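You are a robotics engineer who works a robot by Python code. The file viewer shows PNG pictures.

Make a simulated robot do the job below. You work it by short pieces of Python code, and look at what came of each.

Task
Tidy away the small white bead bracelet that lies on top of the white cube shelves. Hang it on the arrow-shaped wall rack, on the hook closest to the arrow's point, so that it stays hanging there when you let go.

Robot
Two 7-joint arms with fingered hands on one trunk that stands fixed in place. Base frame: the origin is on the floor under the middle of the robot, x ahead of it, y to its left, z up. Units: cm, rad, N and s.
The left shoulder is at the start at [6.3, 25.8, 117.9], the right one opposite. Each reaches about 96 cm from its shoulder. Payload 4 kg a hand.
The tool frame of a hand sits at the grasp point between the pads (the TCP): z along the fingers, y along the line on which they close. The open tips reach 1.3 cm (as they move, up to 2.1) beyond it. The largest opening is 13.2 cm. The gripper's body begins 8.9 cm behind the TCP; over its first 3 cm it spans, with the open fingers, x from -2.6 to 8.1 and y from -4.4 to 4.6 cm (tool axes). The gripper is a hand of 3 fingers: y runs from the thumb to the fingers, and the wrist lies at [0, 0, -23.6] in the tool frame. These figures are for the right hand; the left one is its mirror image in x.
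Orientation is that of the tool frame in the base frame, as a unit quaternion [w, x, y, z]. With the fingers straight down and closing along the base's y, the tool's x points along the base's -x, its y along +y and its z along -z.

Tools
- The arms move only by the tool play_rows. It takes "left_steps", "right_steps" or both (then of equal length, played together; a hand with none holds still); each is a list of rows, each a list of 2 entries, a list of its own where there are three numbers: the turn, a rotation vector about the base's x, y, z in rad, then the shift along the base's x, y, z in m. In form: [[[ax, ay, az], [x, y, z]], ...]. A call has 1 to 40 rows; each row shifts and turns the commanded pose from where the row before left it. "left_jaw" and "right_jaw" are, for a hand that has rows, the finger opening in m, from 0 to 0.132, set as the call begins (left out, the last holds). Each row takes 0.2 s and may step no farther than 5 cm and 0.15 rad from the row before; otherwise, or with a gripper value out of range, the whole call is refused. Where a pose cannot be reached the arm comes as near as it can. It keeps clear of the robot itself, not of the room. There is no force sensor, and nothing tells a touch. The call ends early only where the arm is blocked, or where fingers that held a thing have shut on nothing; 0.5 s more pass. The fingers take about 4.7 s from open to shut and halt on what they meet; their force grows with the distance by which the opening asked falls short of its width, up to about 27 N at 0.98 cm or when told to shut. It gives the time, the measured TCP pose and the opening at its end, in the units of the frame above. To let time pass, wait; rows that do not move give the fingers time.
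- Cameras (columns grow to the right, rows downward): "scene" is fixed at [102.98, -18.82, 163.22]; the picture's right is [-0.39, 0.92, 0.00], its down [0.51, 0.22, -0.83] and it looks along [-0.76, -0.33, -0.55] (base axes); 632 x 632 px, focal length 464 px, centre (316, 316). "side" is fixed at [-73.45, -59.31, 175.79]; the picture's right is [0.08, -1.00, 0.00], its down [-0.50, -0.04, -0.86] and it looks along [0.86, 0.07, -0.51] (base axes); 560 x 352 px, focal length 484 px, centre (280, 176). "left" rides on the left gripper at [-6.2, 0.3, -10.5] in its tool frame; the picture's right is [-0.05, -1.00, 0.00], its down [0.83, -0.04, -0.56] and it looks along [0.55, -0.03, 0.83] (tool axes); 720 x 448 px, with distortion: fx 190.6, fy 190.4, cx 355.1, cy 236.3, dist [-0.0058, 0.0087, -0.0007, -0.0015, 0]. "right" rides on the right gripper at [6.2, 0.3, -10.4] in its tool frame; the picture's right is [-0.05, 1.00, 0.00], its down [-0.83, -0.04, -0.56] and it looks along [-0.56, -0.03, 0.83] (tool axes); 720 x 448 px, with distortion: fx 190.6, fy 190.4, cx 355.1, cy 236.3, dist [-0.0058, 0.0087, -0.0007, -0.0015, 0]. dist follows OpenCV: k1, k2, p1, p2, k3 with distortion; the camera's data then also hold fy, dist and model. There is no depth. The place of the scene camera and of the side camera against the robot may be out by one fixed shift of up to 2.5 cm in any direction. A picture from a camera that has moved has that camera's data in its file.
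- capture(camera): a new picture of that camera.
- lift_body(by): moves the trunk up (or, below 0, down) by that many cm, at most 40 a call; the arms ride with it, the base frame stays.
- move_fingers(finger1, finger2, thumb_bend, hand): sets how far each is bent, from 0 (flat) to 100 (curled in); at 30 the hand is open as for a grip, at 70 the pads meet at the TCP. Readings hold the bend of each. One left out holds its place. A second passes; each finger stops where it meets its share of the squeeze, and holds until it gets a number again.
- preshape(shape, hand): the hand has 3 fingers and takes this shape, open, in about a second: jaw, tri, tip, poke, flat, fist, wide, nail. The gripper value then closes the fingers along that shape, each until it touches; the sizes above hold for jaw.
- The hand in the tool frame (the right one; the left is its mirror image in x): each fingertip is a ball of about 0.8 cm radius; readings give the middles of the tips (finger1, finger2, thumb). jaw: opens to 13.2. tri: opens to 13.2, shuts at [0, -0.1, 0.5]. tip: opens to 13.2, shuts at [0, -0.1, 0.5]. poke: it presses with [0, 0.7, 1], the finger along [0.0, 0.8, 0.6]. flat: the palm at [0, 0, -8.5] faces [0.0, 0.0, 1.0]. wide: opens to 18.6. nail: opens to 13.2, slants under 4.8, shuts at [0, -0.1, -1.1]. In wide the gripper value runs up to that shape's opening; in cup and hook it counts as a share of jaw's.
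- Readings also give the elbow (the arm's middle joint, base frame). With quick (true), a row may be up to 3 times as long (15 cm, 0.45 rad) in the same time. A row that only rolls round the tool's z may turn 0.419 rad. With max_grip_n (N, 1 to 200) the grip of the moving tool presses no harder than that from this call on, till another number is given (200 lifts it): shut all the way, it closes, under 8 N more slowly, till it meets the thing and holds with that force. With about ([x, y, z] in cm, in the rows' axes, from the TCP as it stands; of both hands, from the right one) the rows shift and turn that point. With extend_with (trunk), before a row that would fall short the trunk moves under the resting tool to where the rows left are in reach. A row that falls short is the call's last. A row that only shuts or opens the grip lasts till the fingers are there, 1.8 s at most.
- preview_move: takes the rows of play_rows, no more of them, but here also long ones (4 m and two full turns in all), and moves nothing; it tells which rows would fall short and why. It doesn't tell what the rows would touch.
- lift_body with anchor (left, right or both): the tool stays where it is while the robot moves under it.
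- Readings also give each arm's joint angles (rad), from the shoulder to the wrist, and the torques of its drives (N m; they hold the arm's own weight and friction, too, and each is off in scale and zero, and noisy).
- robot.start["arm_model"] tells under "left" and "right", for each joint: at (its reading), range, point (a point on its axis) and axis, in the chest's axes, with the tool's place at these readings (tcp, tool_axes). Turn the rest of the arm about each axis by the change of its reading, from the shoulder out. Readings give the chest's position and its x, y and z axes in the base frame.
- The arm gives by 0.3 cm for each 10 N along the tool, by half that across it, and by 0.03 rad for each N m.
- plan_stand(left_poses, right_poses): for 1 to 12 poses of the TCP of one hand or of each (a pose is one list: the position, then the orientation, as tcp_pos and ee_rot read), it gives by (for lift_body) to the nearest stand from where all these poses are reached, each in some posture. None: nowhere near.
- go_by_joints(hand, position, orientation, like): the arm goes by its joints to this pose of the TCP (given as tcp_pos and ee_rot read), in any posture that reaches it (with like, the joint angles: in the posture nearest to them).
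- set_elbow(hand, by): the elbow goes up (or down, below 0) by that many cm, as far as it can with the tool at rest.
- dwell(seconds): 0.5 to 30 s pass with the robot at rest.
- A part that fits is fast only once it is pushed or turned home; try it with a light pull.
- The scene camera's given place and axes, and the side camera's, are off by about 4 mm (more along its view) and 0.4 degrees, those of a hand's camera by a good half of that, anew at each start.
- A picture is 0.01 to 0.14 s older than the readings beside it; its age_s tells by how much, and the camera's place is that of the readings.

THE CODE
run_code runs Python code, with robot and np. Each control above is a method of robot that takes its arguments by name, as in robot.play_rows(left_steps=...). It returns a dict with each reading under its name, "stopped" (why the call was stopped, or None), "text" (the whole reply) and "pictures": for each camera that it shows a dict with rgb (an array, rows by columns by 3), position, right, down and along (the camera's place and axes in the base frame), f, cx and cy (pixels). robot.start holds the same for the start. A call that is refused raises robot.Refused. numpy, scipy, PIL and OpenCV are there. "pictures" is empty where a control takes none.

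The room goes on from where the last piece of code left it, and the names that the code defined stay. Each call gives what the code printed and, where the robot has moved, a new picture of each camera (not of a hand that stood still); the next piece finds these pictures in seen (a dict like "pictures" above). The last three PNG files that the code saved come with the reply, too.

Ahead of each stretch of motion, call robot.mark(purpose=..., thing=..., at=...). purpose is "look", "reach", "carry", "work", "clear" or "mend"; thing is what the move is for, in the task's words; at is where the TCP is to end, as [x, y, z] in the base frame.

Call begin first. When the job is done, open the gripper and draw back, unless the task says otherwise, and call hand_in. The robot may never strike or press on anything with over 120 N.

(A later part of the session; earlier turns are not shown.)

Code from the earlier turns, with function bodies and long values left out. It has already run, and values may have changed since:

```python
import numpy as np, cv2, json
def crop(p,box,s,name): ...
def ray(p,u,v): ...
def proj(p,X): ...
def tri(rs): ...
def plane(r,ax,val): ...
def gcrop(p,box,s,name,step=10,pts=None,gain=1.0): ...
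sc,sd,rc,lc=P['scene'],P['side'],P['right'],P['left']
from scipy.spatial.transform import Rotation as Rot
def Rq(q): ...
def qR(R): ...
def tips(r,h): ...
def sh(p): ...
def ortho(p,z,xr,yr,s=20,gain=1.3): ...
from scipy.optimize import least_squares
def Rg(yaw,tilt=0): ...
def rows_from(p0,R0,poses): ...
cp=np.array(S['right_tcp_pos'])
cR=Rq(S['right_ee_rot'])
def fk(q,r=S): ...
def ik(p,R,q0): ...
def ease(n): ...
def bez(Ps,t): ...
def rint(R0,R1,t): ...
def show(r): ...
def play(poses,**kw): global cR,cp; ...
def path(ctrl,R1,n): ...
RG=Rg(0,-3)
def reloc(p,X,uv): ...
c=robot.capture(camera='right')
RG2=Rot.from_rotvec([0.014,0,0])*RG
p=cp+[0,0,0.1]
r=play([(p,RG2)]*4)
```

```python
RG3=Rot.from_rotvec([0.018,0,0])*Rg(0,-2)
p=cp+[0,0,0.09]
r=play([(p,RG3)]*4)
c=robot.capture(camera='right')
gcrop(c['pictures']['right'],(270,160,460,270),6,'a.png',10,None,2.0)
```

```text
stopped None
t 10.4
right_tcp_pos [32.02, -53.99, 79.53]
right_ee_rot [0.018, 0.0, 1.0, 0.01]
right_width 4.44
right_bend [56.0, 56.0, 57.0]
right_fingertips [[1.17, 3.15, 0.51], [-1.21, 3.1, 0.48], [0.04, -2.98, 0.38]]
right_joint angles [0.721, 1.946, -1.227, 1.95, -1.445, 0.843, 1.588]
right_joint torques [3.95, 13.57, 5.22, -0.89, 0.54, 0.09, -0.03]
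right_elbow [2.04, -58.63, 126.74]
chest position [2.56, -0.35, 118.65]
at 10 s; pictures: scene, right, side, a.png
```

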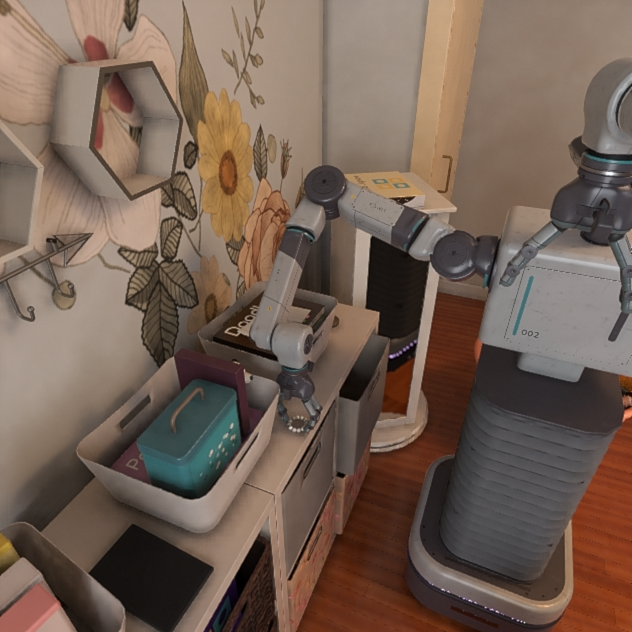

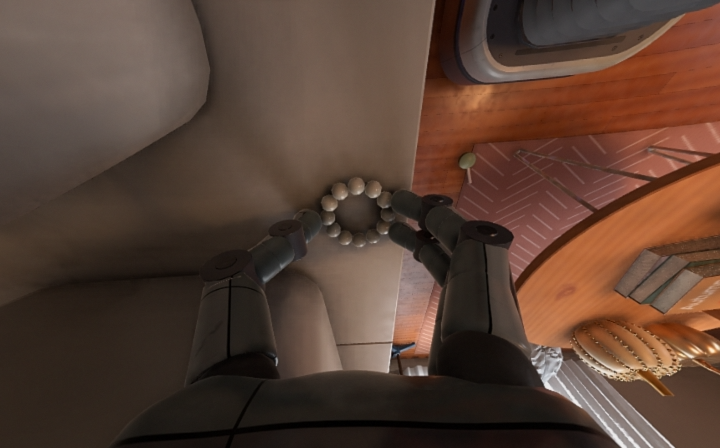

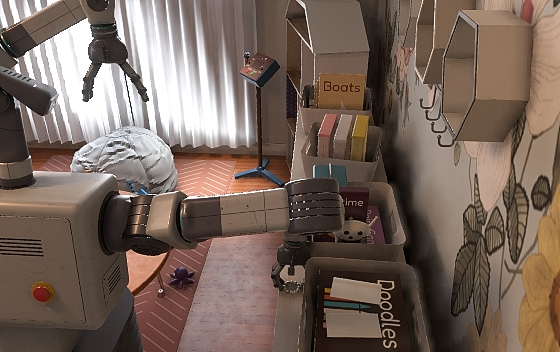

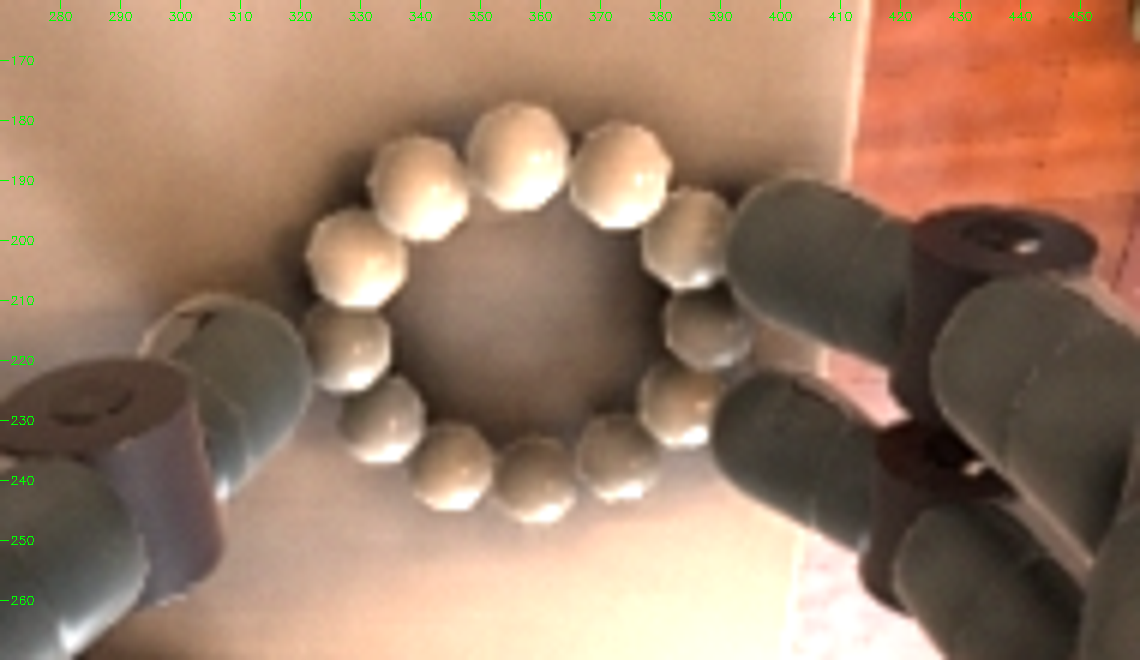

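```python
G0=c['pictures']['right']; RGr=r
robot.mark(purpose='carry',thing='small white bead bracelet',at=[50.9,-93.0,117.0])
r=play(path([cp+[-0.1,0.1,3.0]],Rg(0,-3),5))
gcrop(robot.capture(camera='right')['pictures']['right'],(270,160,460,270),6,'a.png',10,None,2.0)
```

```text
stopped None
t 11.8
right_tcp_pos [31.98, -53.84, 82.49]
right_ee_rot [0.025, 0.0, 1.0, 0.001]
right_width 4.49
right_bend [56.0, 56.0, 57.0]
right_fingertips [[1.17, 3.15, 0.51], [-1.21, 3.1, 0.48], [0.04, -2.98, 0.38]]
right_joint angles [0.738, 2.014, -1.196, 2.005, -1.428, 0.866, 1.595]
right_joint torques [5.05, 13.89, 5.55, -0.47, 0.72, 0.0, -0.04]
right_elbow [0.69, -57.83, 128.51]
chest position [2.56, -0.35, 118.64]
at 12 s; pictures: scene, right, side, a.png
```

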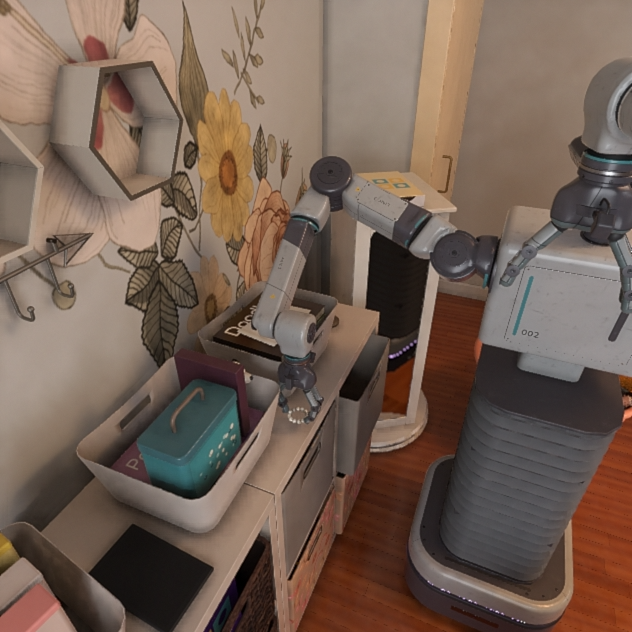

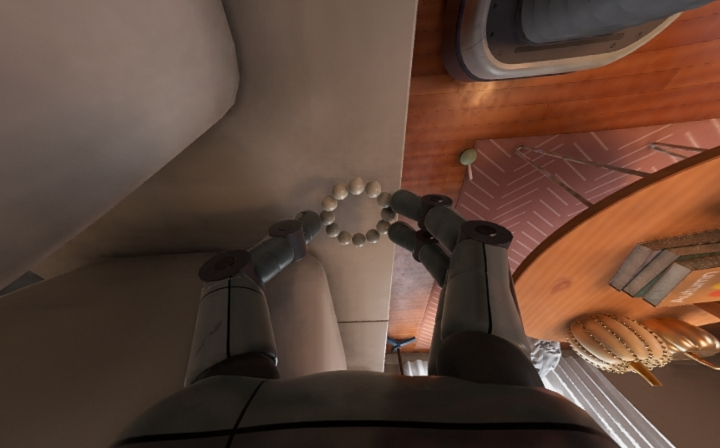

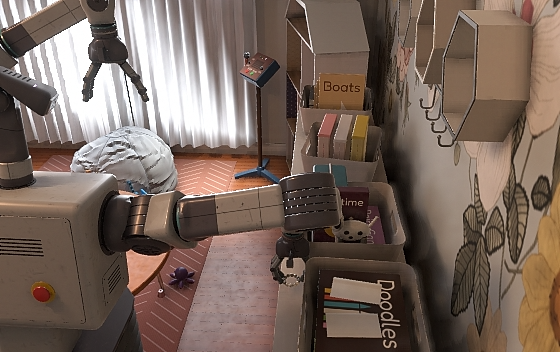

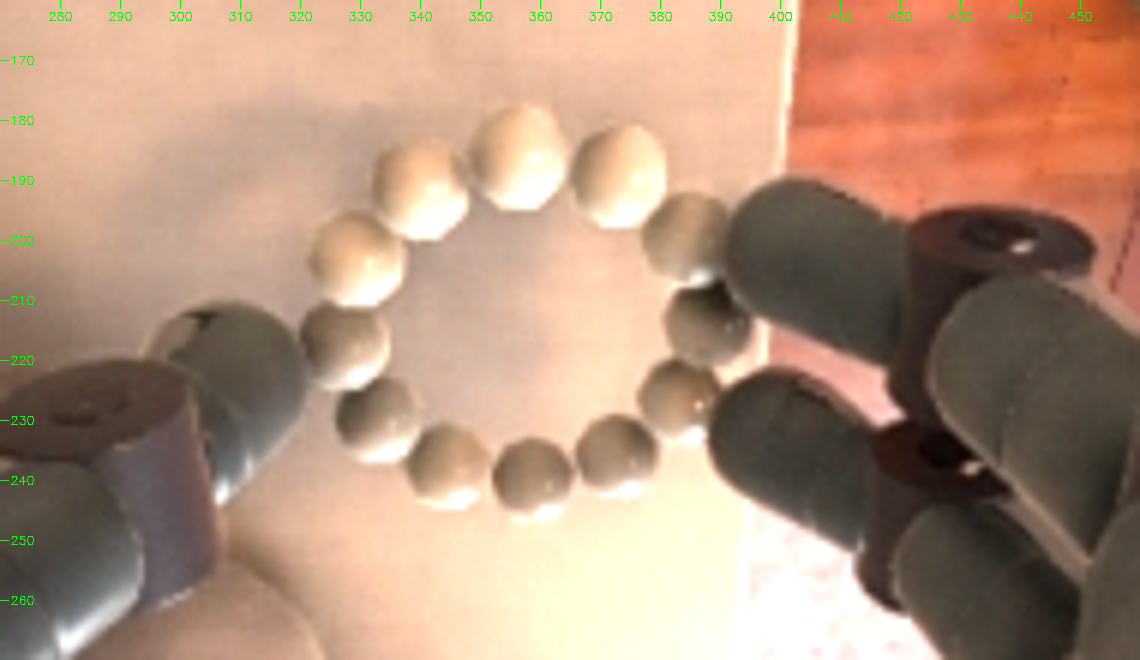

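```python
RH=Rg(90,52)
zt=RH.apply([0,0,1]); ball0=np.array([50.95,-93.0,118.9])
pre=np.array([50.95,-93.1,117.9])-zt*8.5
n=25
ctrl=[cp,[31.3,-53.8,100],[30,-52,116],[36,-56,124],pre-zt*8+[0,3,-2],pre]
ts=ease(n); pts=np.array([bez(ctrl,t) for t in ts])
i0=np.argmax(pts[:,2]>97)
s=np.clip((np.arange(n)-i0+1)/(n-i0),0,1); s=0.65*(0.5-0.5*np.cos(np.pi*s))+0.35*s
poses=[(p,rint(cR,RH,a)) for p,a in zip(pts,s)]
rows=rows_from(cp,cR,poses)
for (p,R),w in zip(poses,rows): print(p,R.apply([0,0,1]),round(np.linalg.norm(w[0]),3),round(np.linalg.norm(w[1]),3))
print(robot.preview_move(right_steps=rows+[[[0,0,0],(zt*0.1).tolist()]])['text'])
```

```text
[ 32.13 -54.09  82.54] [ 0.05  0.   -1.  ] 0.0 0.004
[ 32.08 -54.07  83.58] [ 0.05  0.   -1.  ] 0.0 0.01
[ 32.   -54.03  85.29] [ 0.05  0.   -1.  ] 0.0 0.017
[ 31.89 -53.97  87.61] [ 0.05  0.   -1.  ] 0.0 0.023
[ 31.77 -53.88  90.48] [ 0.05  0.   -1.  ] 0.0 0.029
[ 31.67 -53.81  93.78] [ 0.05  0.   -1.  ] 0.0 0.033
[ 31.66 -53.78  97.41] [ 0.04 -0.02 -1.  ] 0.041 0.036
[ 31.79 -53.88 101.22] [ 0.01 -0.04 -1.  ] 0.056 0.038
[ 32.15 -54.21 105.06] [-0.01 -0.07 -1.  ] 0.071 0.039
[ 32.81 -54.87 108.78] [-0.04 -0.11 -0.99] 0.085 0.038
[ 33.83 -55.97 112.25] [-0.07 -0.15 -0.99] 0.098 0.038
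[ 35.23 -57.58 115.35] [-0.1  -0.2  -0.97] 0.109 0.038
[ 36.99 -59.74 118.  ] [-0.13 -0.26 -0.96] 0.117 0.038
[ 39.03 -62.42 120.16] [-0.15 -0.32 -0.93] 0.124 0.04
[ 41.24 -65.52 121.81] [-0.16 -0.39 -0.91] 0.127 0.041
[ 43.45 -68.88 122.98] [-0.17 -0.45 -0.88] 0.129 0.042
[ 45.53 -72.31 123.71] [-0.16 -0.52 -0.84] 0.127 0.041
[ 47.33 -75.61 124.09] [-0.15 -0.58 -0.8 ] 0.124 0.038
[ 48.76 -78.59 124.17] [-0.13 -0.63 -0.77] 0.117 0.033
[ 49.78 -81.12 124.07] [-0.11 -0.67 -0.73] 0.109 0.027
[ 50.43 -83.14 123.84] [-0.08 -0.71 -0.7 ] 0.098 0.021
[ 50.78 -84.64 123.58] [-0.06 -0.74 -0.67] 0.085 0.016
[ 50.91 -85.64 123.35] [-0.03 -0.76 -0.65] 0.071 0.01
[ 50.95 -86.22 123.19] [-0.02 -0.78 -0.63] 0.056 0.006
[ 50.95 -86.4  123.13] [-0.   -0.79 -0.62] 0.041 0.002
every row is in reach
right fingertips at the last pose, as now bent (base frame): [[47.6, -95.2, 117.9], [47.7, -93.8, 116.0], [53.8, -94.4, 117.0]]
at 12 s; pictures: scene, side
```

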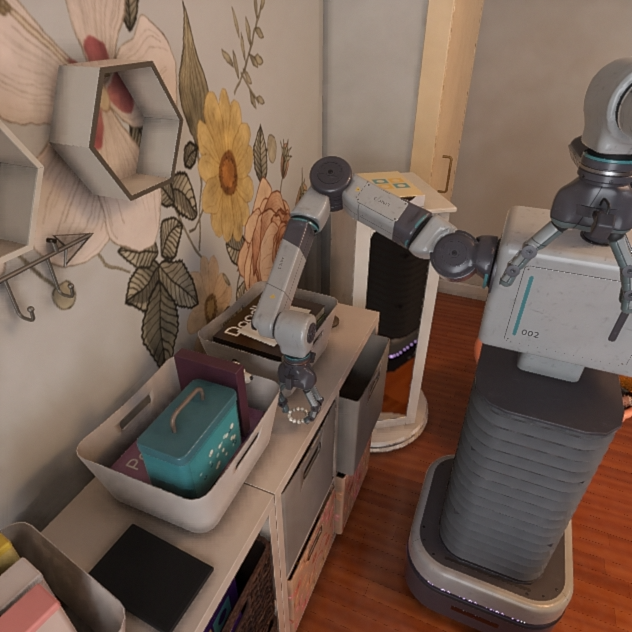

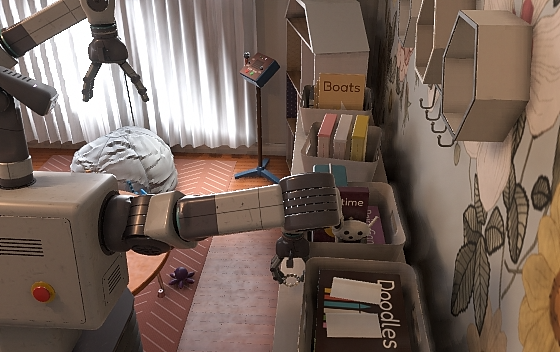

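```python
r=play(poses)
R4=r
```

```text
stopped None
t 17.8
right_tcp_pos [50.81, -86.18, 123.46]
right_ee_rot [-0.308, -0.636, 0.636, -0.311]
right_width 4.49
right_bend [56.0, 56.0, 57.0]
right_fingertips [[1.17, 3.15, 0.51], [-1.21, 3.1, 0.48], [0.04, -2.98, 0.38]]
right_joint angles [-0.169, 2.307, -0.086, 0.937, -1.557, 1.218, -0.38]
right_joint torques [13.23, 17.42, 3.19, -6.81, -0.06, -0.23, -0.06]
right_elbow [16.43, -51.27, 138.36]
chest position [2.68, -0.27, 118.49]
at 18 s; pictures: scene, right, side
```

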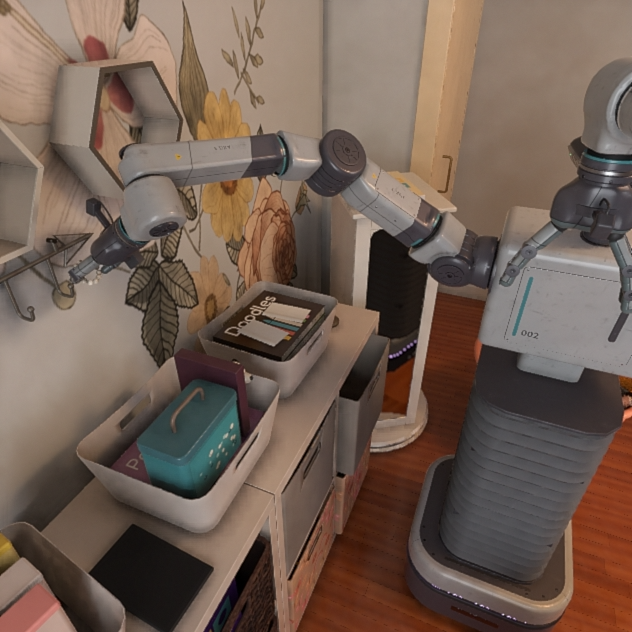

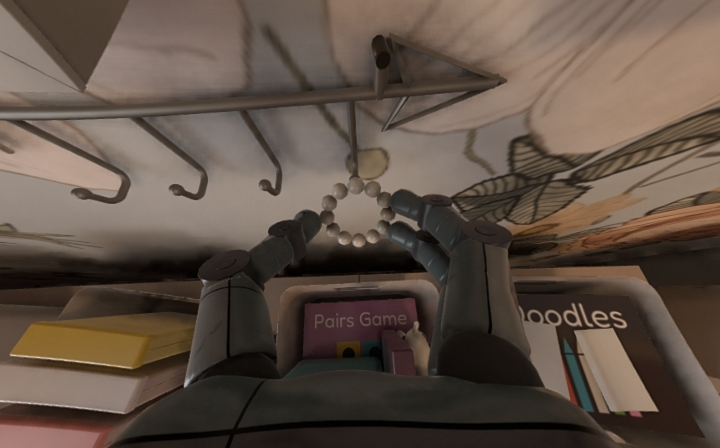

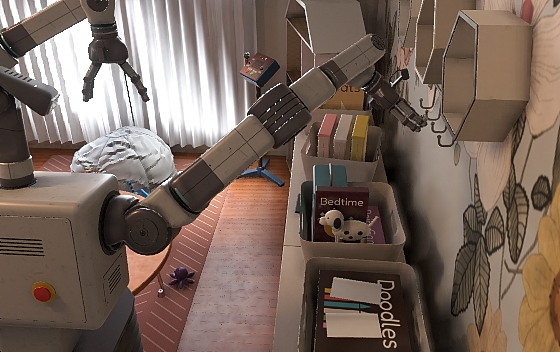

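```python
P4=dict(seen); r4=P4['right']
gcrop(r4,(230,90,410,260),6,'a.png',10,None,2.0)
gcrop(r4,(50,105,230,215),6,'b.png',10,None,2.0)
gcrop(P4['side'],(385,85,465,160),12,'c.png',10,None,1.8)
print(proj(r4,ball0))
```

```text
[352.93 177.6 ]
at 18 s; pictures: a.png, b.png, c.png
```

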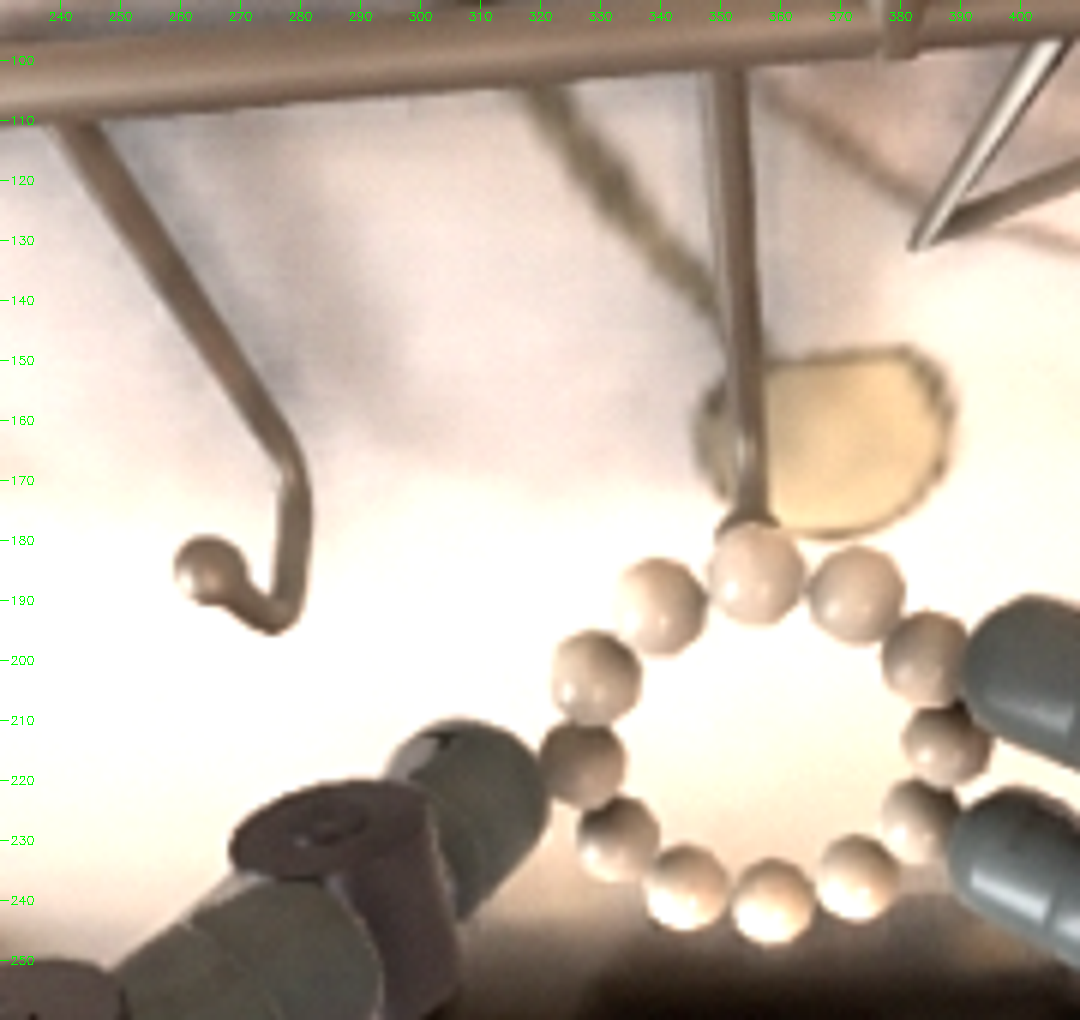

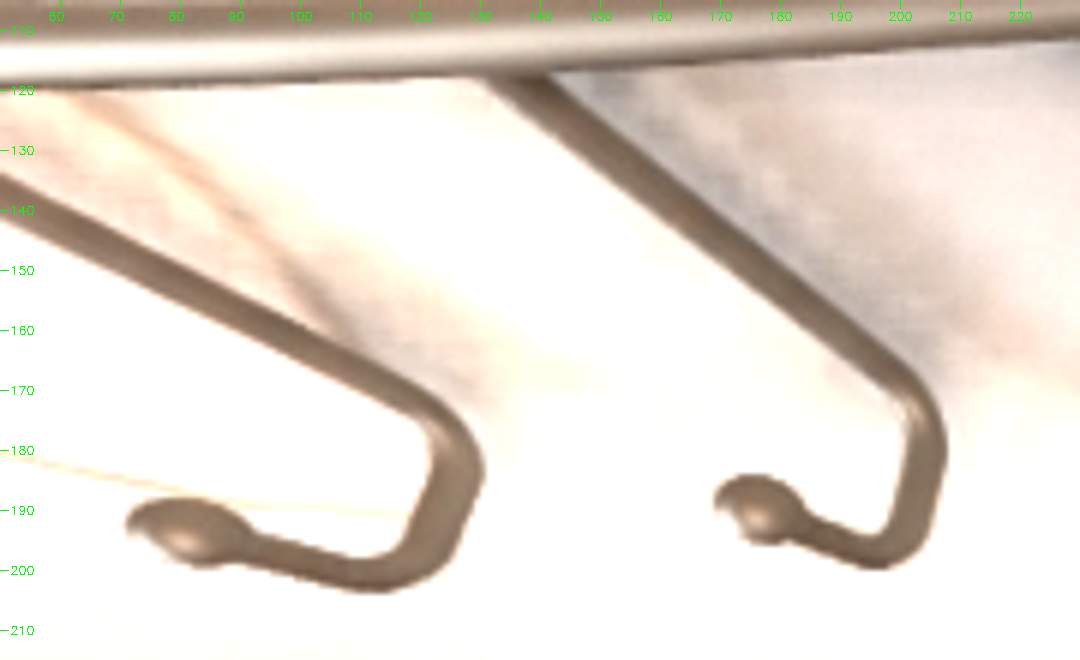

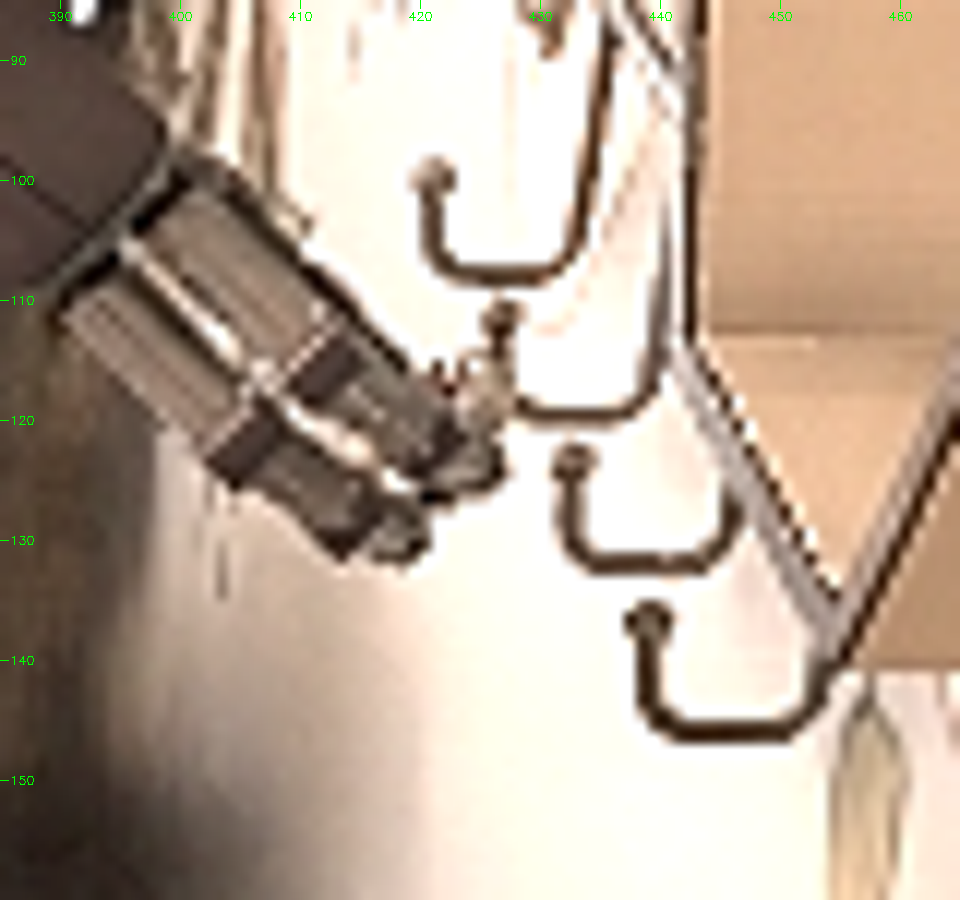

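```python
b3=tri([ray(rc,70.3-.5,362.3-.5),ray(r4,50+761/6-.5,105+509/6-.5)]);b4=tri([ray(rc,120.8-.5,386.7-.5),ray(r4,50+190/6-.5,105+532/6-.5)])
print(b3,b4)
for z in (118.5,118.9,119.3):
    print(z,[plane(ray(r4,u-.5,v-.5),2,z) for u,v in [(354.8,180.7),(230+211/6,90+570/6),(50+761/6,105+509/6),(50+190/6,105+532/6)]])
def toolcam(p,r):
    R=Rq(r['right_ee_rot']).inv(); q=dict(p); q['position']=R.apply(p['position']-np.array(r['right_tcp_pos']))
    for k in ('right','down','along'): q[k]=R.apply(p[k])
    return q
tc=toolcam(r4,R4); print(tc['position'])
bp4=np.array([(756,573),(857,595),(927,658),(947,741),(925,822),(857,877),(773,901),(686,887),(618,838),(582,763),(596,677),(660,607)])/6+[230,90]-.5
def ringpts(x,Rr):
    a=np.arange(12)*np.pi/6
    return Rot.from_rotvec(x[3:6]).apply(np.stack([Rr*np.cos(a),Rr*np.sin(a),0*a],1))+x[:3]
for Rr in (2.05,2.1,2.15):
    s=least_squares(lambda x:(proj(tc,ringpts(x,Rr))-bp4).ravel(),[0,0,1,0,0,0]); print(Rr,s.x,np.abs(s.fun).max())
tp=tips(R4,'right'); print(tp)
d4=reloc(sh(P4['side']),(tp[0]+tp[1])/2,(385+(472+400)/24,85+(458+530)/24)); print(d4['position']-P4['side']['position'])
for q in [(648,620),(650,690),(662,718),(692,732),(780,732),(810,712),(820,680)]:
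    print('hook',plane(ray(d4,385+q[0]/12,85+q[1]/12),0,50.7))
gcrop(P4['scene'],(40,230,130,320),11,'a.png',10,None,1.6)
```

```text
(array([ 69.25, -93.09, 118.3 ]), [0.02, 0.02]) (array([ 78.89, -93.07, 118.31]), [0.02, 0.02])
118.5 [array([ 50.84, -92.97, 118.5 ]), array([ 59.89, -93.01, 118.5 ]), array([ 68.99, -92.95, 118.5 ]), array([ 78.52, -92.93, 118.5 ])]
118.9 [array([ 50.82, -92.7 , 118.9 ]), array([ 59.65, -92.74, 118.9 ]), array([ 68.53, -92.68, 118.9 ]), array([ 77.82, -92.65, 118.9 ])]
119.3 [array([ 50.81, -92.42, 119.3 ]), array([ 59.42, -92.46, 119.3 ]), array([ 68.07, -92.4 , 119.3 ]), array([ 77.13, -92.38, 119.3 ])]
[  6.16   0.41 -10.42]
2.05 [0.25 0.22 1.01 0.03 0.02 0.  ] 0.6293378973746826
2.1 [0.1  0.22 1.29 0.03 0.02 0.  ] 0.6293380203864558
2.15 [-0.04  0.21  1.56  0.03  0.02  0.  ] 0.6293380562526067
[[ 47.66 -87.31 124.05]
 [ 47.71 -85.82 122.2 ]
 [ 53.79 -86.5  123.27]]
[1.32 1.29 0.84]
hook [ 50.7  -92.48 118.81]
hook [ 50.7  -92.82 117.04]
hook [ 50.7  -93.2  116.34]
hook [ 50.7  -93.94 116.  ]
hook [ 50.7  -95.92 116.08]
hook [ 50.7  -96.5  116.62]
hook [ 50.7  -96.58 117.44]
at 18 s; pictures: a.png
```

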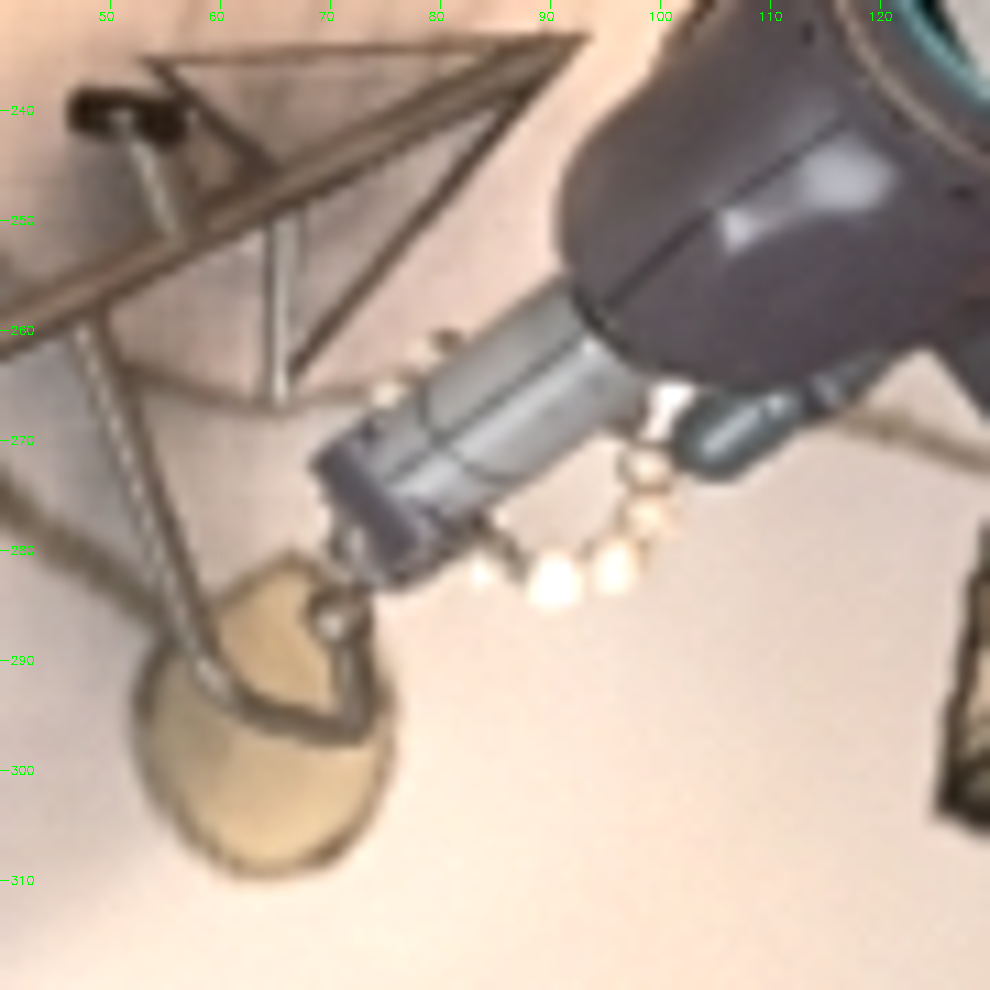

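```python
H=np.array([plane(ray(r4,50+u/6-.5,105+v/6-.5),0,78.52) for u,v in [(190,532),(270,552),(340,572),(385,575),(420,555),(445,510),(458,465),(445,430),(410,400),(300,340),(100,237)]])
H[:,0]=50.84; print(H)
Hd=np.vstack([np.linspace(a,b,12) for a,b in zip(H[:-1],H[1:])]); Hr=np.full(len(Hd),0.25); Hr[0]=0.53
xr=np.array([0.1,0.22,1.29,0.03,0.02,0]); rt=xr[:3]; beads=ringpts(xr,2.1)
def clear(c,R):
    b=R.apply(beads-rt)+c
    return (np.linalg.norm(b[:,None]-Hd[None],axis=2)-Hr-0.56).min()
for tilt in (52,60,68):
    R=Rg(90,tilt); print('tilt',90-tilt)
    ys=np.arange(-90.5,-96,-0.5); print('      ',ys)
    for z in np.arange(120.5,114,-0.5): print(z,np.array([clear(np.array([50.84,y,z]),R) for y in ys]))
print('now',Rq(R4['right_ee_rot']).apply(rt)+R4['right_tcp_pos'])
```

```text
[[ 50.84 -92.93 118.5 ]
 [ 50.84 -93.07 117.61]
 [ 50.84 -93.17 116.74]
 [ 50.84 -93.42 116.18]
 [ 50.84 -94.06 115.84]
 [ 50.84 -95.12 115.75]
 [ 50.84 -96.12 115.82]
 [ 50.84 -96.68 116.18]
 [ 50.84 -96.93 116.79]
 [ 50.84 -97.01 118.33]
 [ 50.84 -97.07 120.56]]
tilt 38
       [-90.5 -91.  -91.5 -92.  -92.5 -93.  -93.5 -94.  -94.5 -95.  -95.5]
120.5 [ 2.6   2.11  1.62  1.12  0.63  0.14 -0.33 -0.72 -0.64 -0.22  0.26]
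120.0 [ 2.29  2.08  1.6   1.1   0.61  0.11 -0.38 -0.83 -0.73 -0.26  0.23]
119.5 [ 1.84  1.67  1.58  1.2   0.73  0.28 -0.12 -0.52 -0.61 -0.12 -0.12]
119.0 [ 1.39  1.19  1.1   1.12  0.97  0.55  0.05 -0.45 -0.68 -0.18 -0.48]
118.5 [ 0.96  0.72  0.6   0.62  0.79  0.6   0.11 -0.39 -0.73 -0.26 -0.51]
118.0 [ 0.57  0.27  0.1   0.14  0.36  0.68  0.21 -0.24 -0.7  -0.54 -0.51]
117.5 [ 0.26 -0.13 -0.39 -0.33 -0.01  0.41  0.42 -0.04 -0.4  -0.64 -0.8 ]
117.0 [ 0.09 -0.4  -0.84 -0.71 -0.24  0.25  0.65  0.29  0.04 -0.2  -0.54]
116.5 [ 0.12 -0.35 -0.73 -0.63 -0.2   0.28  0.77  0.71  0.43 -0.06 -0.56]
116.0 [ 0.34 -0.03 -0.51 -0.61 -0.12  0.38  0.87  0.9   0.41 -0.09 -0.59]
115.5 [ 0.54  0.05 -0.45 -0.67 -0.18  0.32  0.58  0.61  0.38 -0.12 -0.62]
115.0 [ 0.6   0.1  -0.39 -0.75 -0.3   0.03  0.09  0.11  0.07 -0.23 -0.7 ]
114.5 [ 0.71  0.25 -0.2  -0.66 -0.65 -0.45 -0.41 -0.39 -0.43 -0.58 -0.73]
tilt 30
       [-90.5 -91.  -91.5 -92.  -92.5 -93.  -93.5 -94.  -94.5 -95.  -95.5]
120.5 [ 2.35  1.86  1.36  0.86  0.36 -0.13 -0.62 -0.92 -0.51 -0.02  0.48]
120.0 [ 2.35  1.87  1.37  0.88  0.39 -0.09 -0.53 -0.79 -0.44  0.02  0.5 ]
119.5 [ 2.08  1.87  1.49  1.02  0.58  0.17 -0.24 -0.73 -0.39  0.1   0.15]
119.0 [ 1.65  1.42  1.29  1.23  0.82  0.32 -0.18 -0.67 -0.45  0.05 -0.19]
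118.5 [ 1.23  0.97  0.8   0.75  0.84  0.38 -0.12 -0.61 -0.55 -0.12 -0.26]
118.0 [ 0.86  0.53  0.31  0.25  0.37  0.51  0.05 -0.4  -0.8  -0.56 -0.45]
117.5 [ 0.56  0.15 -0.15 -0.24 -0.06  0.28  0.26 -0.13 -0.38 -0.62 -0.66]
117.0 [ 0.36 -0.11 -0.55 -0.74 -0.41  0.05  0.53  0.3   0.06 -0.13 -0.29]
116.5 [ 0.33 -0.16 -0.65 -0.91 -0.48  0.01  0.5   0.74  0.5   0.19 -0.31]
116.0 [ 0.47  0.04 -0.31 -0.79 -0.34  0.15  0.63  1.1   0.66  0.16 -0.34]
115.5 [ 0.74  0.27 -0.22 -0.72 -0.4   0.09  0.59  0.76  0.63  0.13 -0.37]
115.0 [ 0.83  0.33 -0.17 -0.66 -0.46 -0.    0.22  0.26  0.25  0.06 -0.41]
114.5 [ 0.9   0.41 -0.05 -0.5  -0.66 -0.39 -0.27 -0.23 -0.25 -0.32 -0.59]
tilt 22
       [-90.5 -91.  -91.5 -92.  -92.5 -93.  -93.5 -94.  -94.5 -95.  -95.5]
120.5 [ 2.09  1.59  1.09  0.59  0.09 -0.41 -0.91 -0.76 -0.26  0.24  0.74]
120.0 [ 2.12  1.62  1.13  0.65  0.17 -0.27 -0.6  -0.56 -0.15  0.31  0.79]
119.5 [ 2.21  1.75  1.29  0.84  0.43  0.01 -0.48 -0.64 -0.14  0.35  0.41]
119.0 [ 1.89  1.64  1.45  1.06  0.57  0.07 -0.43 -0.69 -0.2   0.3   0.1 ]
118.5 [ 1.49  1.2   0.99  0.88  0.62  0.13 -0.35 -0.8  -0.36 -0.1  -0.06]
118.0 [ 1.14  0.79  0.52  0.39  0.41  0.32 -0.14 -0.59 -0.77 -0.6  -0.56]
117.5 [ 0.85  0.43  0.09 -0.11 -0.07  0.18  0.12 -0.16 -0.4  -0.52 -0.56]
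117.0 [ 0.65  0.18 -0.27 -0.59 -0.53 -0.15  0.31  0.28  0.05 -0.03 -0.07]
116.5 [ 0.59  0.09 -0.41 -0.91 -0.77 -0.27  0.23  0.72  0.53  0.46 -0.04]
116.0 [ 0.67  0.21 -0.22 -0.55 -0.58 -0.11  0.33  0.81  0.93  0.43 -0.07]
115.5 [ 0.88  0.48  0.03 -0.47 -0.65 -0.16  0.34  0.84  0.89  0.41 -0.09]
115.0 [ 1.08  0.58  0.08 -0.41 -0.71 -0.21  0.26  0.37  0.39  0.35 -0.12]
114.5 [ 1.13  0.64  0.15 -0.31 -0.77 -0.41 -0.17 -0.13 -0.11 -0.14 -0.34]
now [ 50.59 -87.26 122.74]
at 18 s; pictures: none, as the robot has not moved
```

```python
def ringc(r): return Rq(r['right_ee_rot']).apply(rt)+np.array(r['right_tcp_pos'])
d=np.array([50.84,-92.15,119.3])-ringc(R4)
robot.mark(purpose='carry',thing='small white bead bracelet',at=[51.05,-93.1,115.8])
r=play(path([cp+d],RH,7)); R5=r
```

```text
stopped None
t 19.6
right_tcp_pos [51.15, -91.22, 119.93]
right_ee_rot [-0.306, -0.636, 0.637, -0.31]
right_width 4.49
right_bend [56.0, 56.0, 57.0]
right_fingertips [[1.17, 3.15, 0.51], [-1.21, 3.1, 0.48], [0.04, -2.98, 0.38]]
right_joint angles [-0.318, 2.243, -0.045, 0.77, -1.522, 1.127, -0.457]
right_joint torques [13.57, 17.41, 2.94, -7.05, -0.05, -0.48, 0.0]
right_elbow [18.65, -52.48, 135.14]
chest position [2.69, -0.29, 118.49]
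at 20 s; pictures: scene, right, side
```

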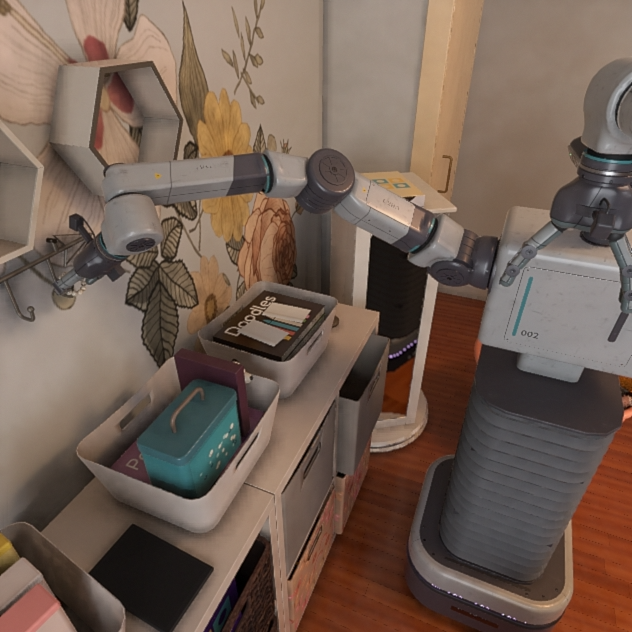

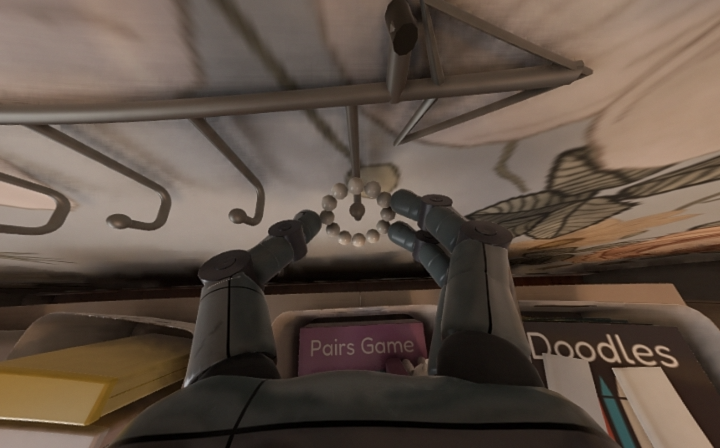

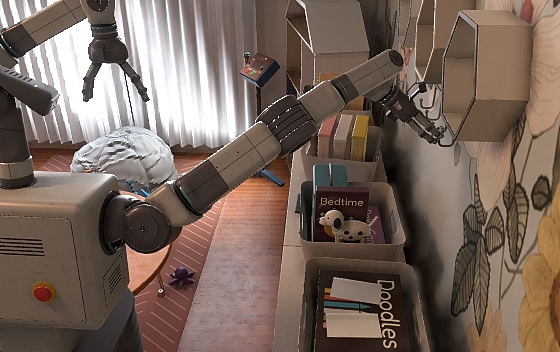

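```python
P5=dict(seen); r5=P5['right']; print(ringc(R5))
gcrop(r5,(190,130,440,270),5,'a.png',10,proj(r5,H[:1])+.5,2.0)
gcrop(P5['side'],(395,95,475,170),12,'b.png',10,None,1.6)
gcrop(P5['scene'],(30,240,120,330),11,'c.png',10,None,1.6)
```

```text
[ 50.94 -92.29 119.21]
at 20 s; pictures: a.png, b.png, c.png
```

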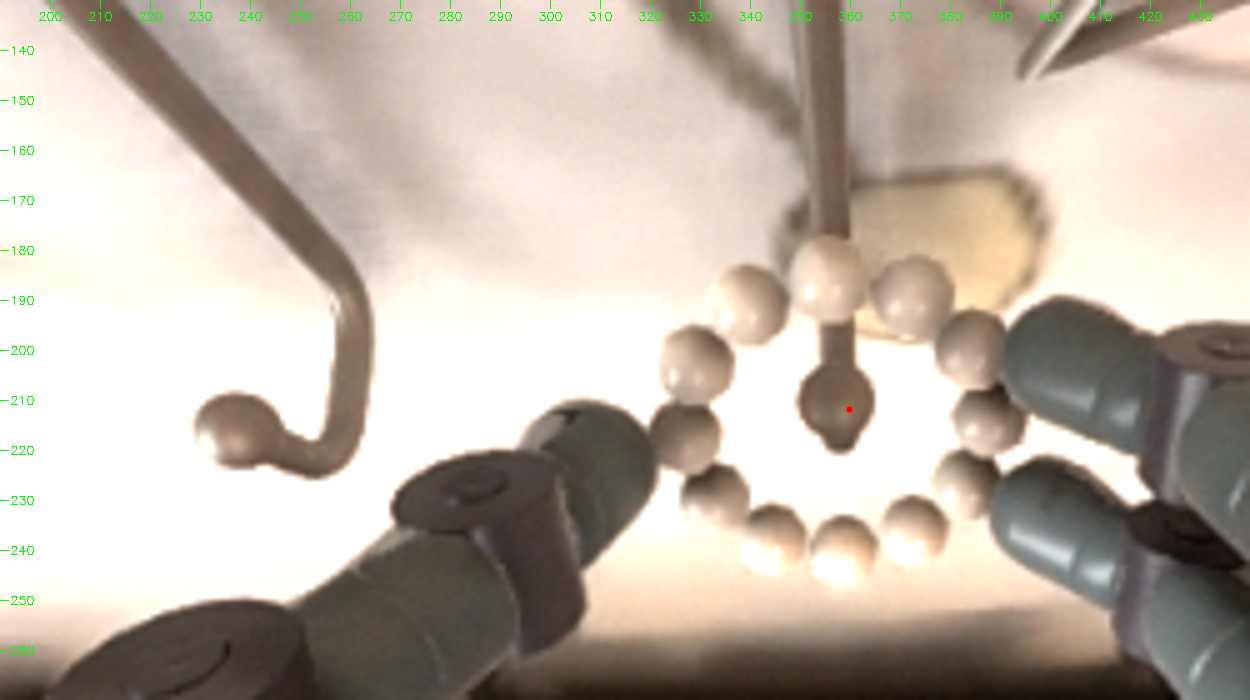

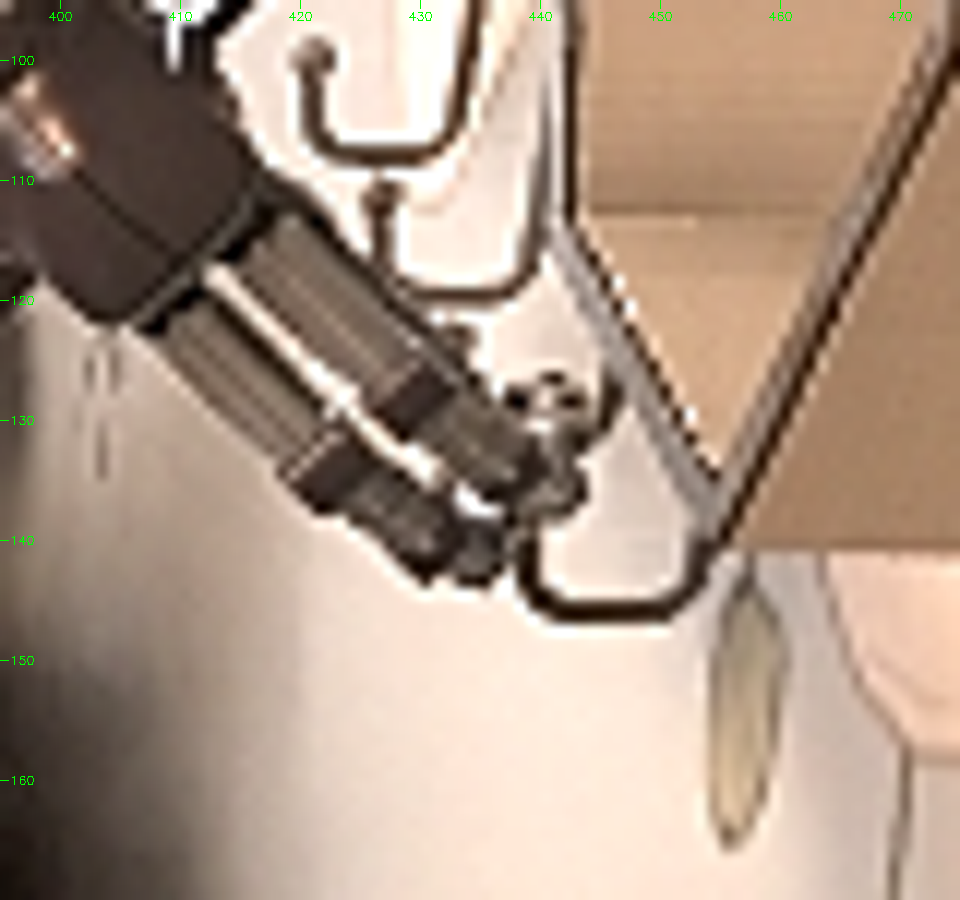

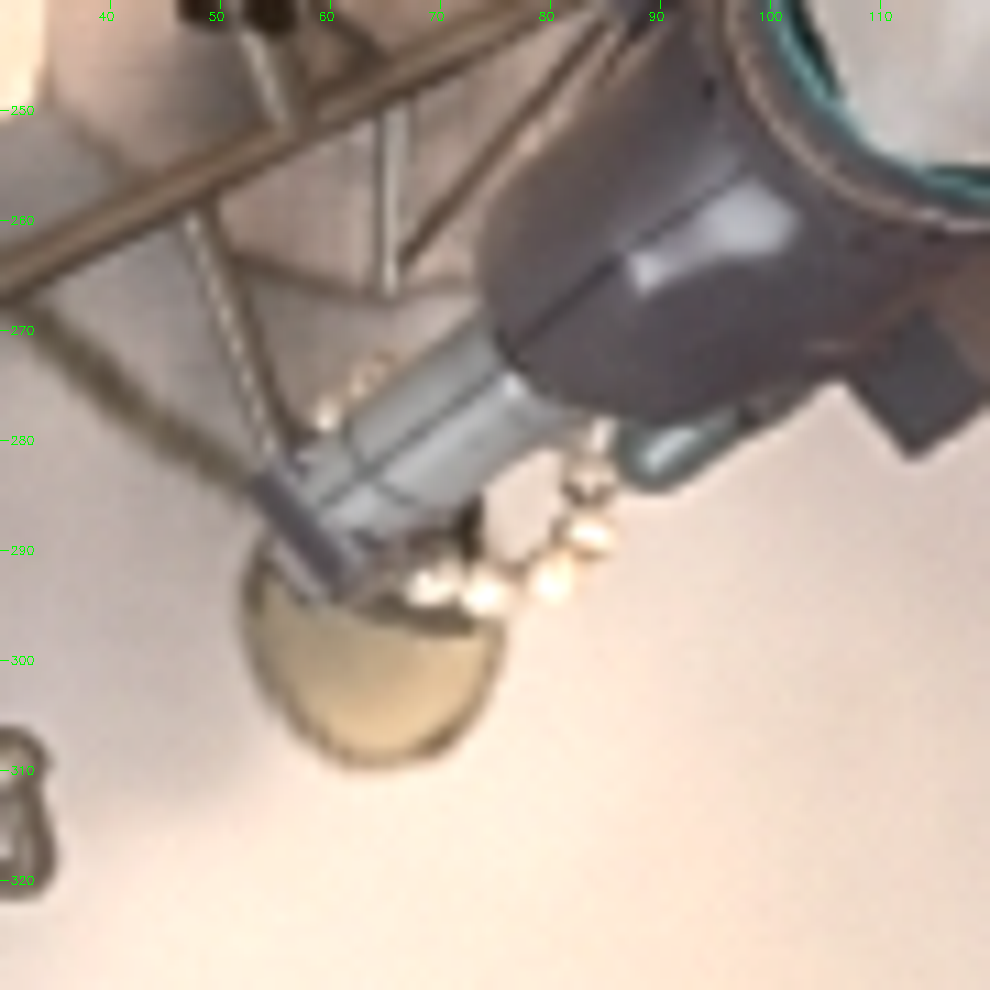

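```python
for z in (118.3,118.5,118.7):
    a=plane(ray(r5,190+837/5-.5,130+402/5-.5),2,z);b=plane(ray(r5,190+238/5-.5,130+430/5-.5),2,z);print(z,a,b,b[0]-a[0])
a=plane(ray(r5,190+837/5-.5,130+402/5-.5),2,118.5); off=a-H[0]; print(off)
c0=ringc(R5)
W=np.array([c0-off,[50.84,-92.7,118.45],[50.84,-93.1,117.65],[50.84,-93.5,116.8],[50.84,-93.95,116.05],[50.84,-94.35,115.25]])+off
tl=np.array([52,52,52,54,60,66.])
L=np.r_[0,np.cumsum(np.linalg.norm(np.diff(W,axis=0),axis=1))]
cc=cp+cR.apply(rt)
poses=[];cl=[]
for t in ease(10):
    c=np.array([np.interp(t*L[-1],L,W[:,k]) for k in range(3)]); R=Rg(90,np.interp(t*L[-1],L,tl))
    poses.append((cc+(c-c0)-R.apply(rt),R)); cl.append(clear(c-off,R))
print(np.array(cl))
assert min(cl)>0.4 and np.linalg.norm(off)<0.4
r=play(poses); R6=r; print(ringc(r))
```

```text
118.3 [ 51.01 -93.15 118.3 ] [ 60.18 -93.16 118.3 ] 9.170082469877514
118.5 [ 51.01 -93.05 118.5 ] [ 60.04 -93.06 118.5 ] 9.028568851515203
118.7 [ 51.   -92.95 118.7 ] [ 59.89 -92.96 118.7 ] 8.887055233152893
[ 0.17 -0.12  0.  ]
[1.13 1.07 0.84 0.6  0.57 0.75 1.02 0.96 0.71 0.62]
stopped None
t 22.0
right_tcp_pos [50.98, -93.19, 115.67]
right_ee_rot [0.384, 0.595, -0.594, 0.382]
right_width 4.49
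right_bend [56.0, 56.0, 57.0]
right_fingertips [[1.17, 3.15, 0.51], [-1.21, 3.1, 0.48], [0.04, -2.98, 0.38]]
right_joint angles [-0.37, 2.292, -0.197, 0.937, -1.745, 0.963, -0.091]
right_joint torques [14.84, 17.16, 2.14, -7.67, -0.21, -0.05, -0.09]
right_elbow [19.96, -51.87, 135.49]
chest position [2.7, -0.28, 118.49]
[ 50.76 -94.41 115.23]
at 22 s; pictures: scene, right, side
```

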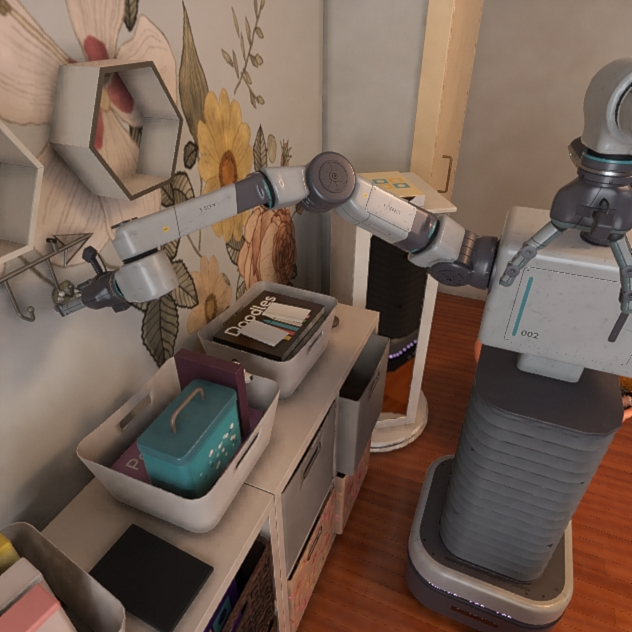

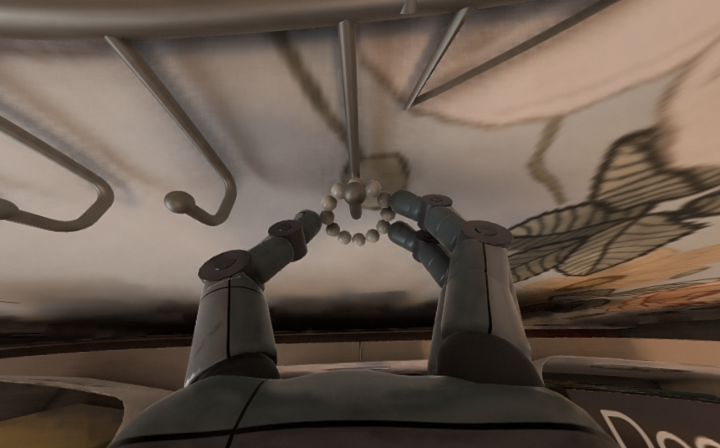

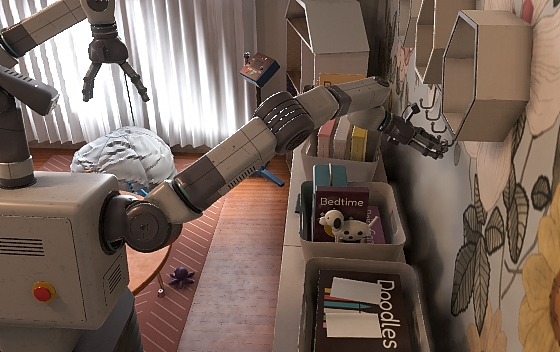

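```python
P6=dict(seen); r6=P6['right']
gcrop(r6,(190,130,440,270),5,'a.png',10,proj(r6,H+off)+.5,2.0)
gcrop(P6['side'],(395,95,475,170),12,'b.png',10,None,1.6)
gcrop(P6['scene'],(30,240,120,330),11,'c.png',10,None,1.6)
```

```text
at 22 s; pictures: a.png, b.png, c.png
```

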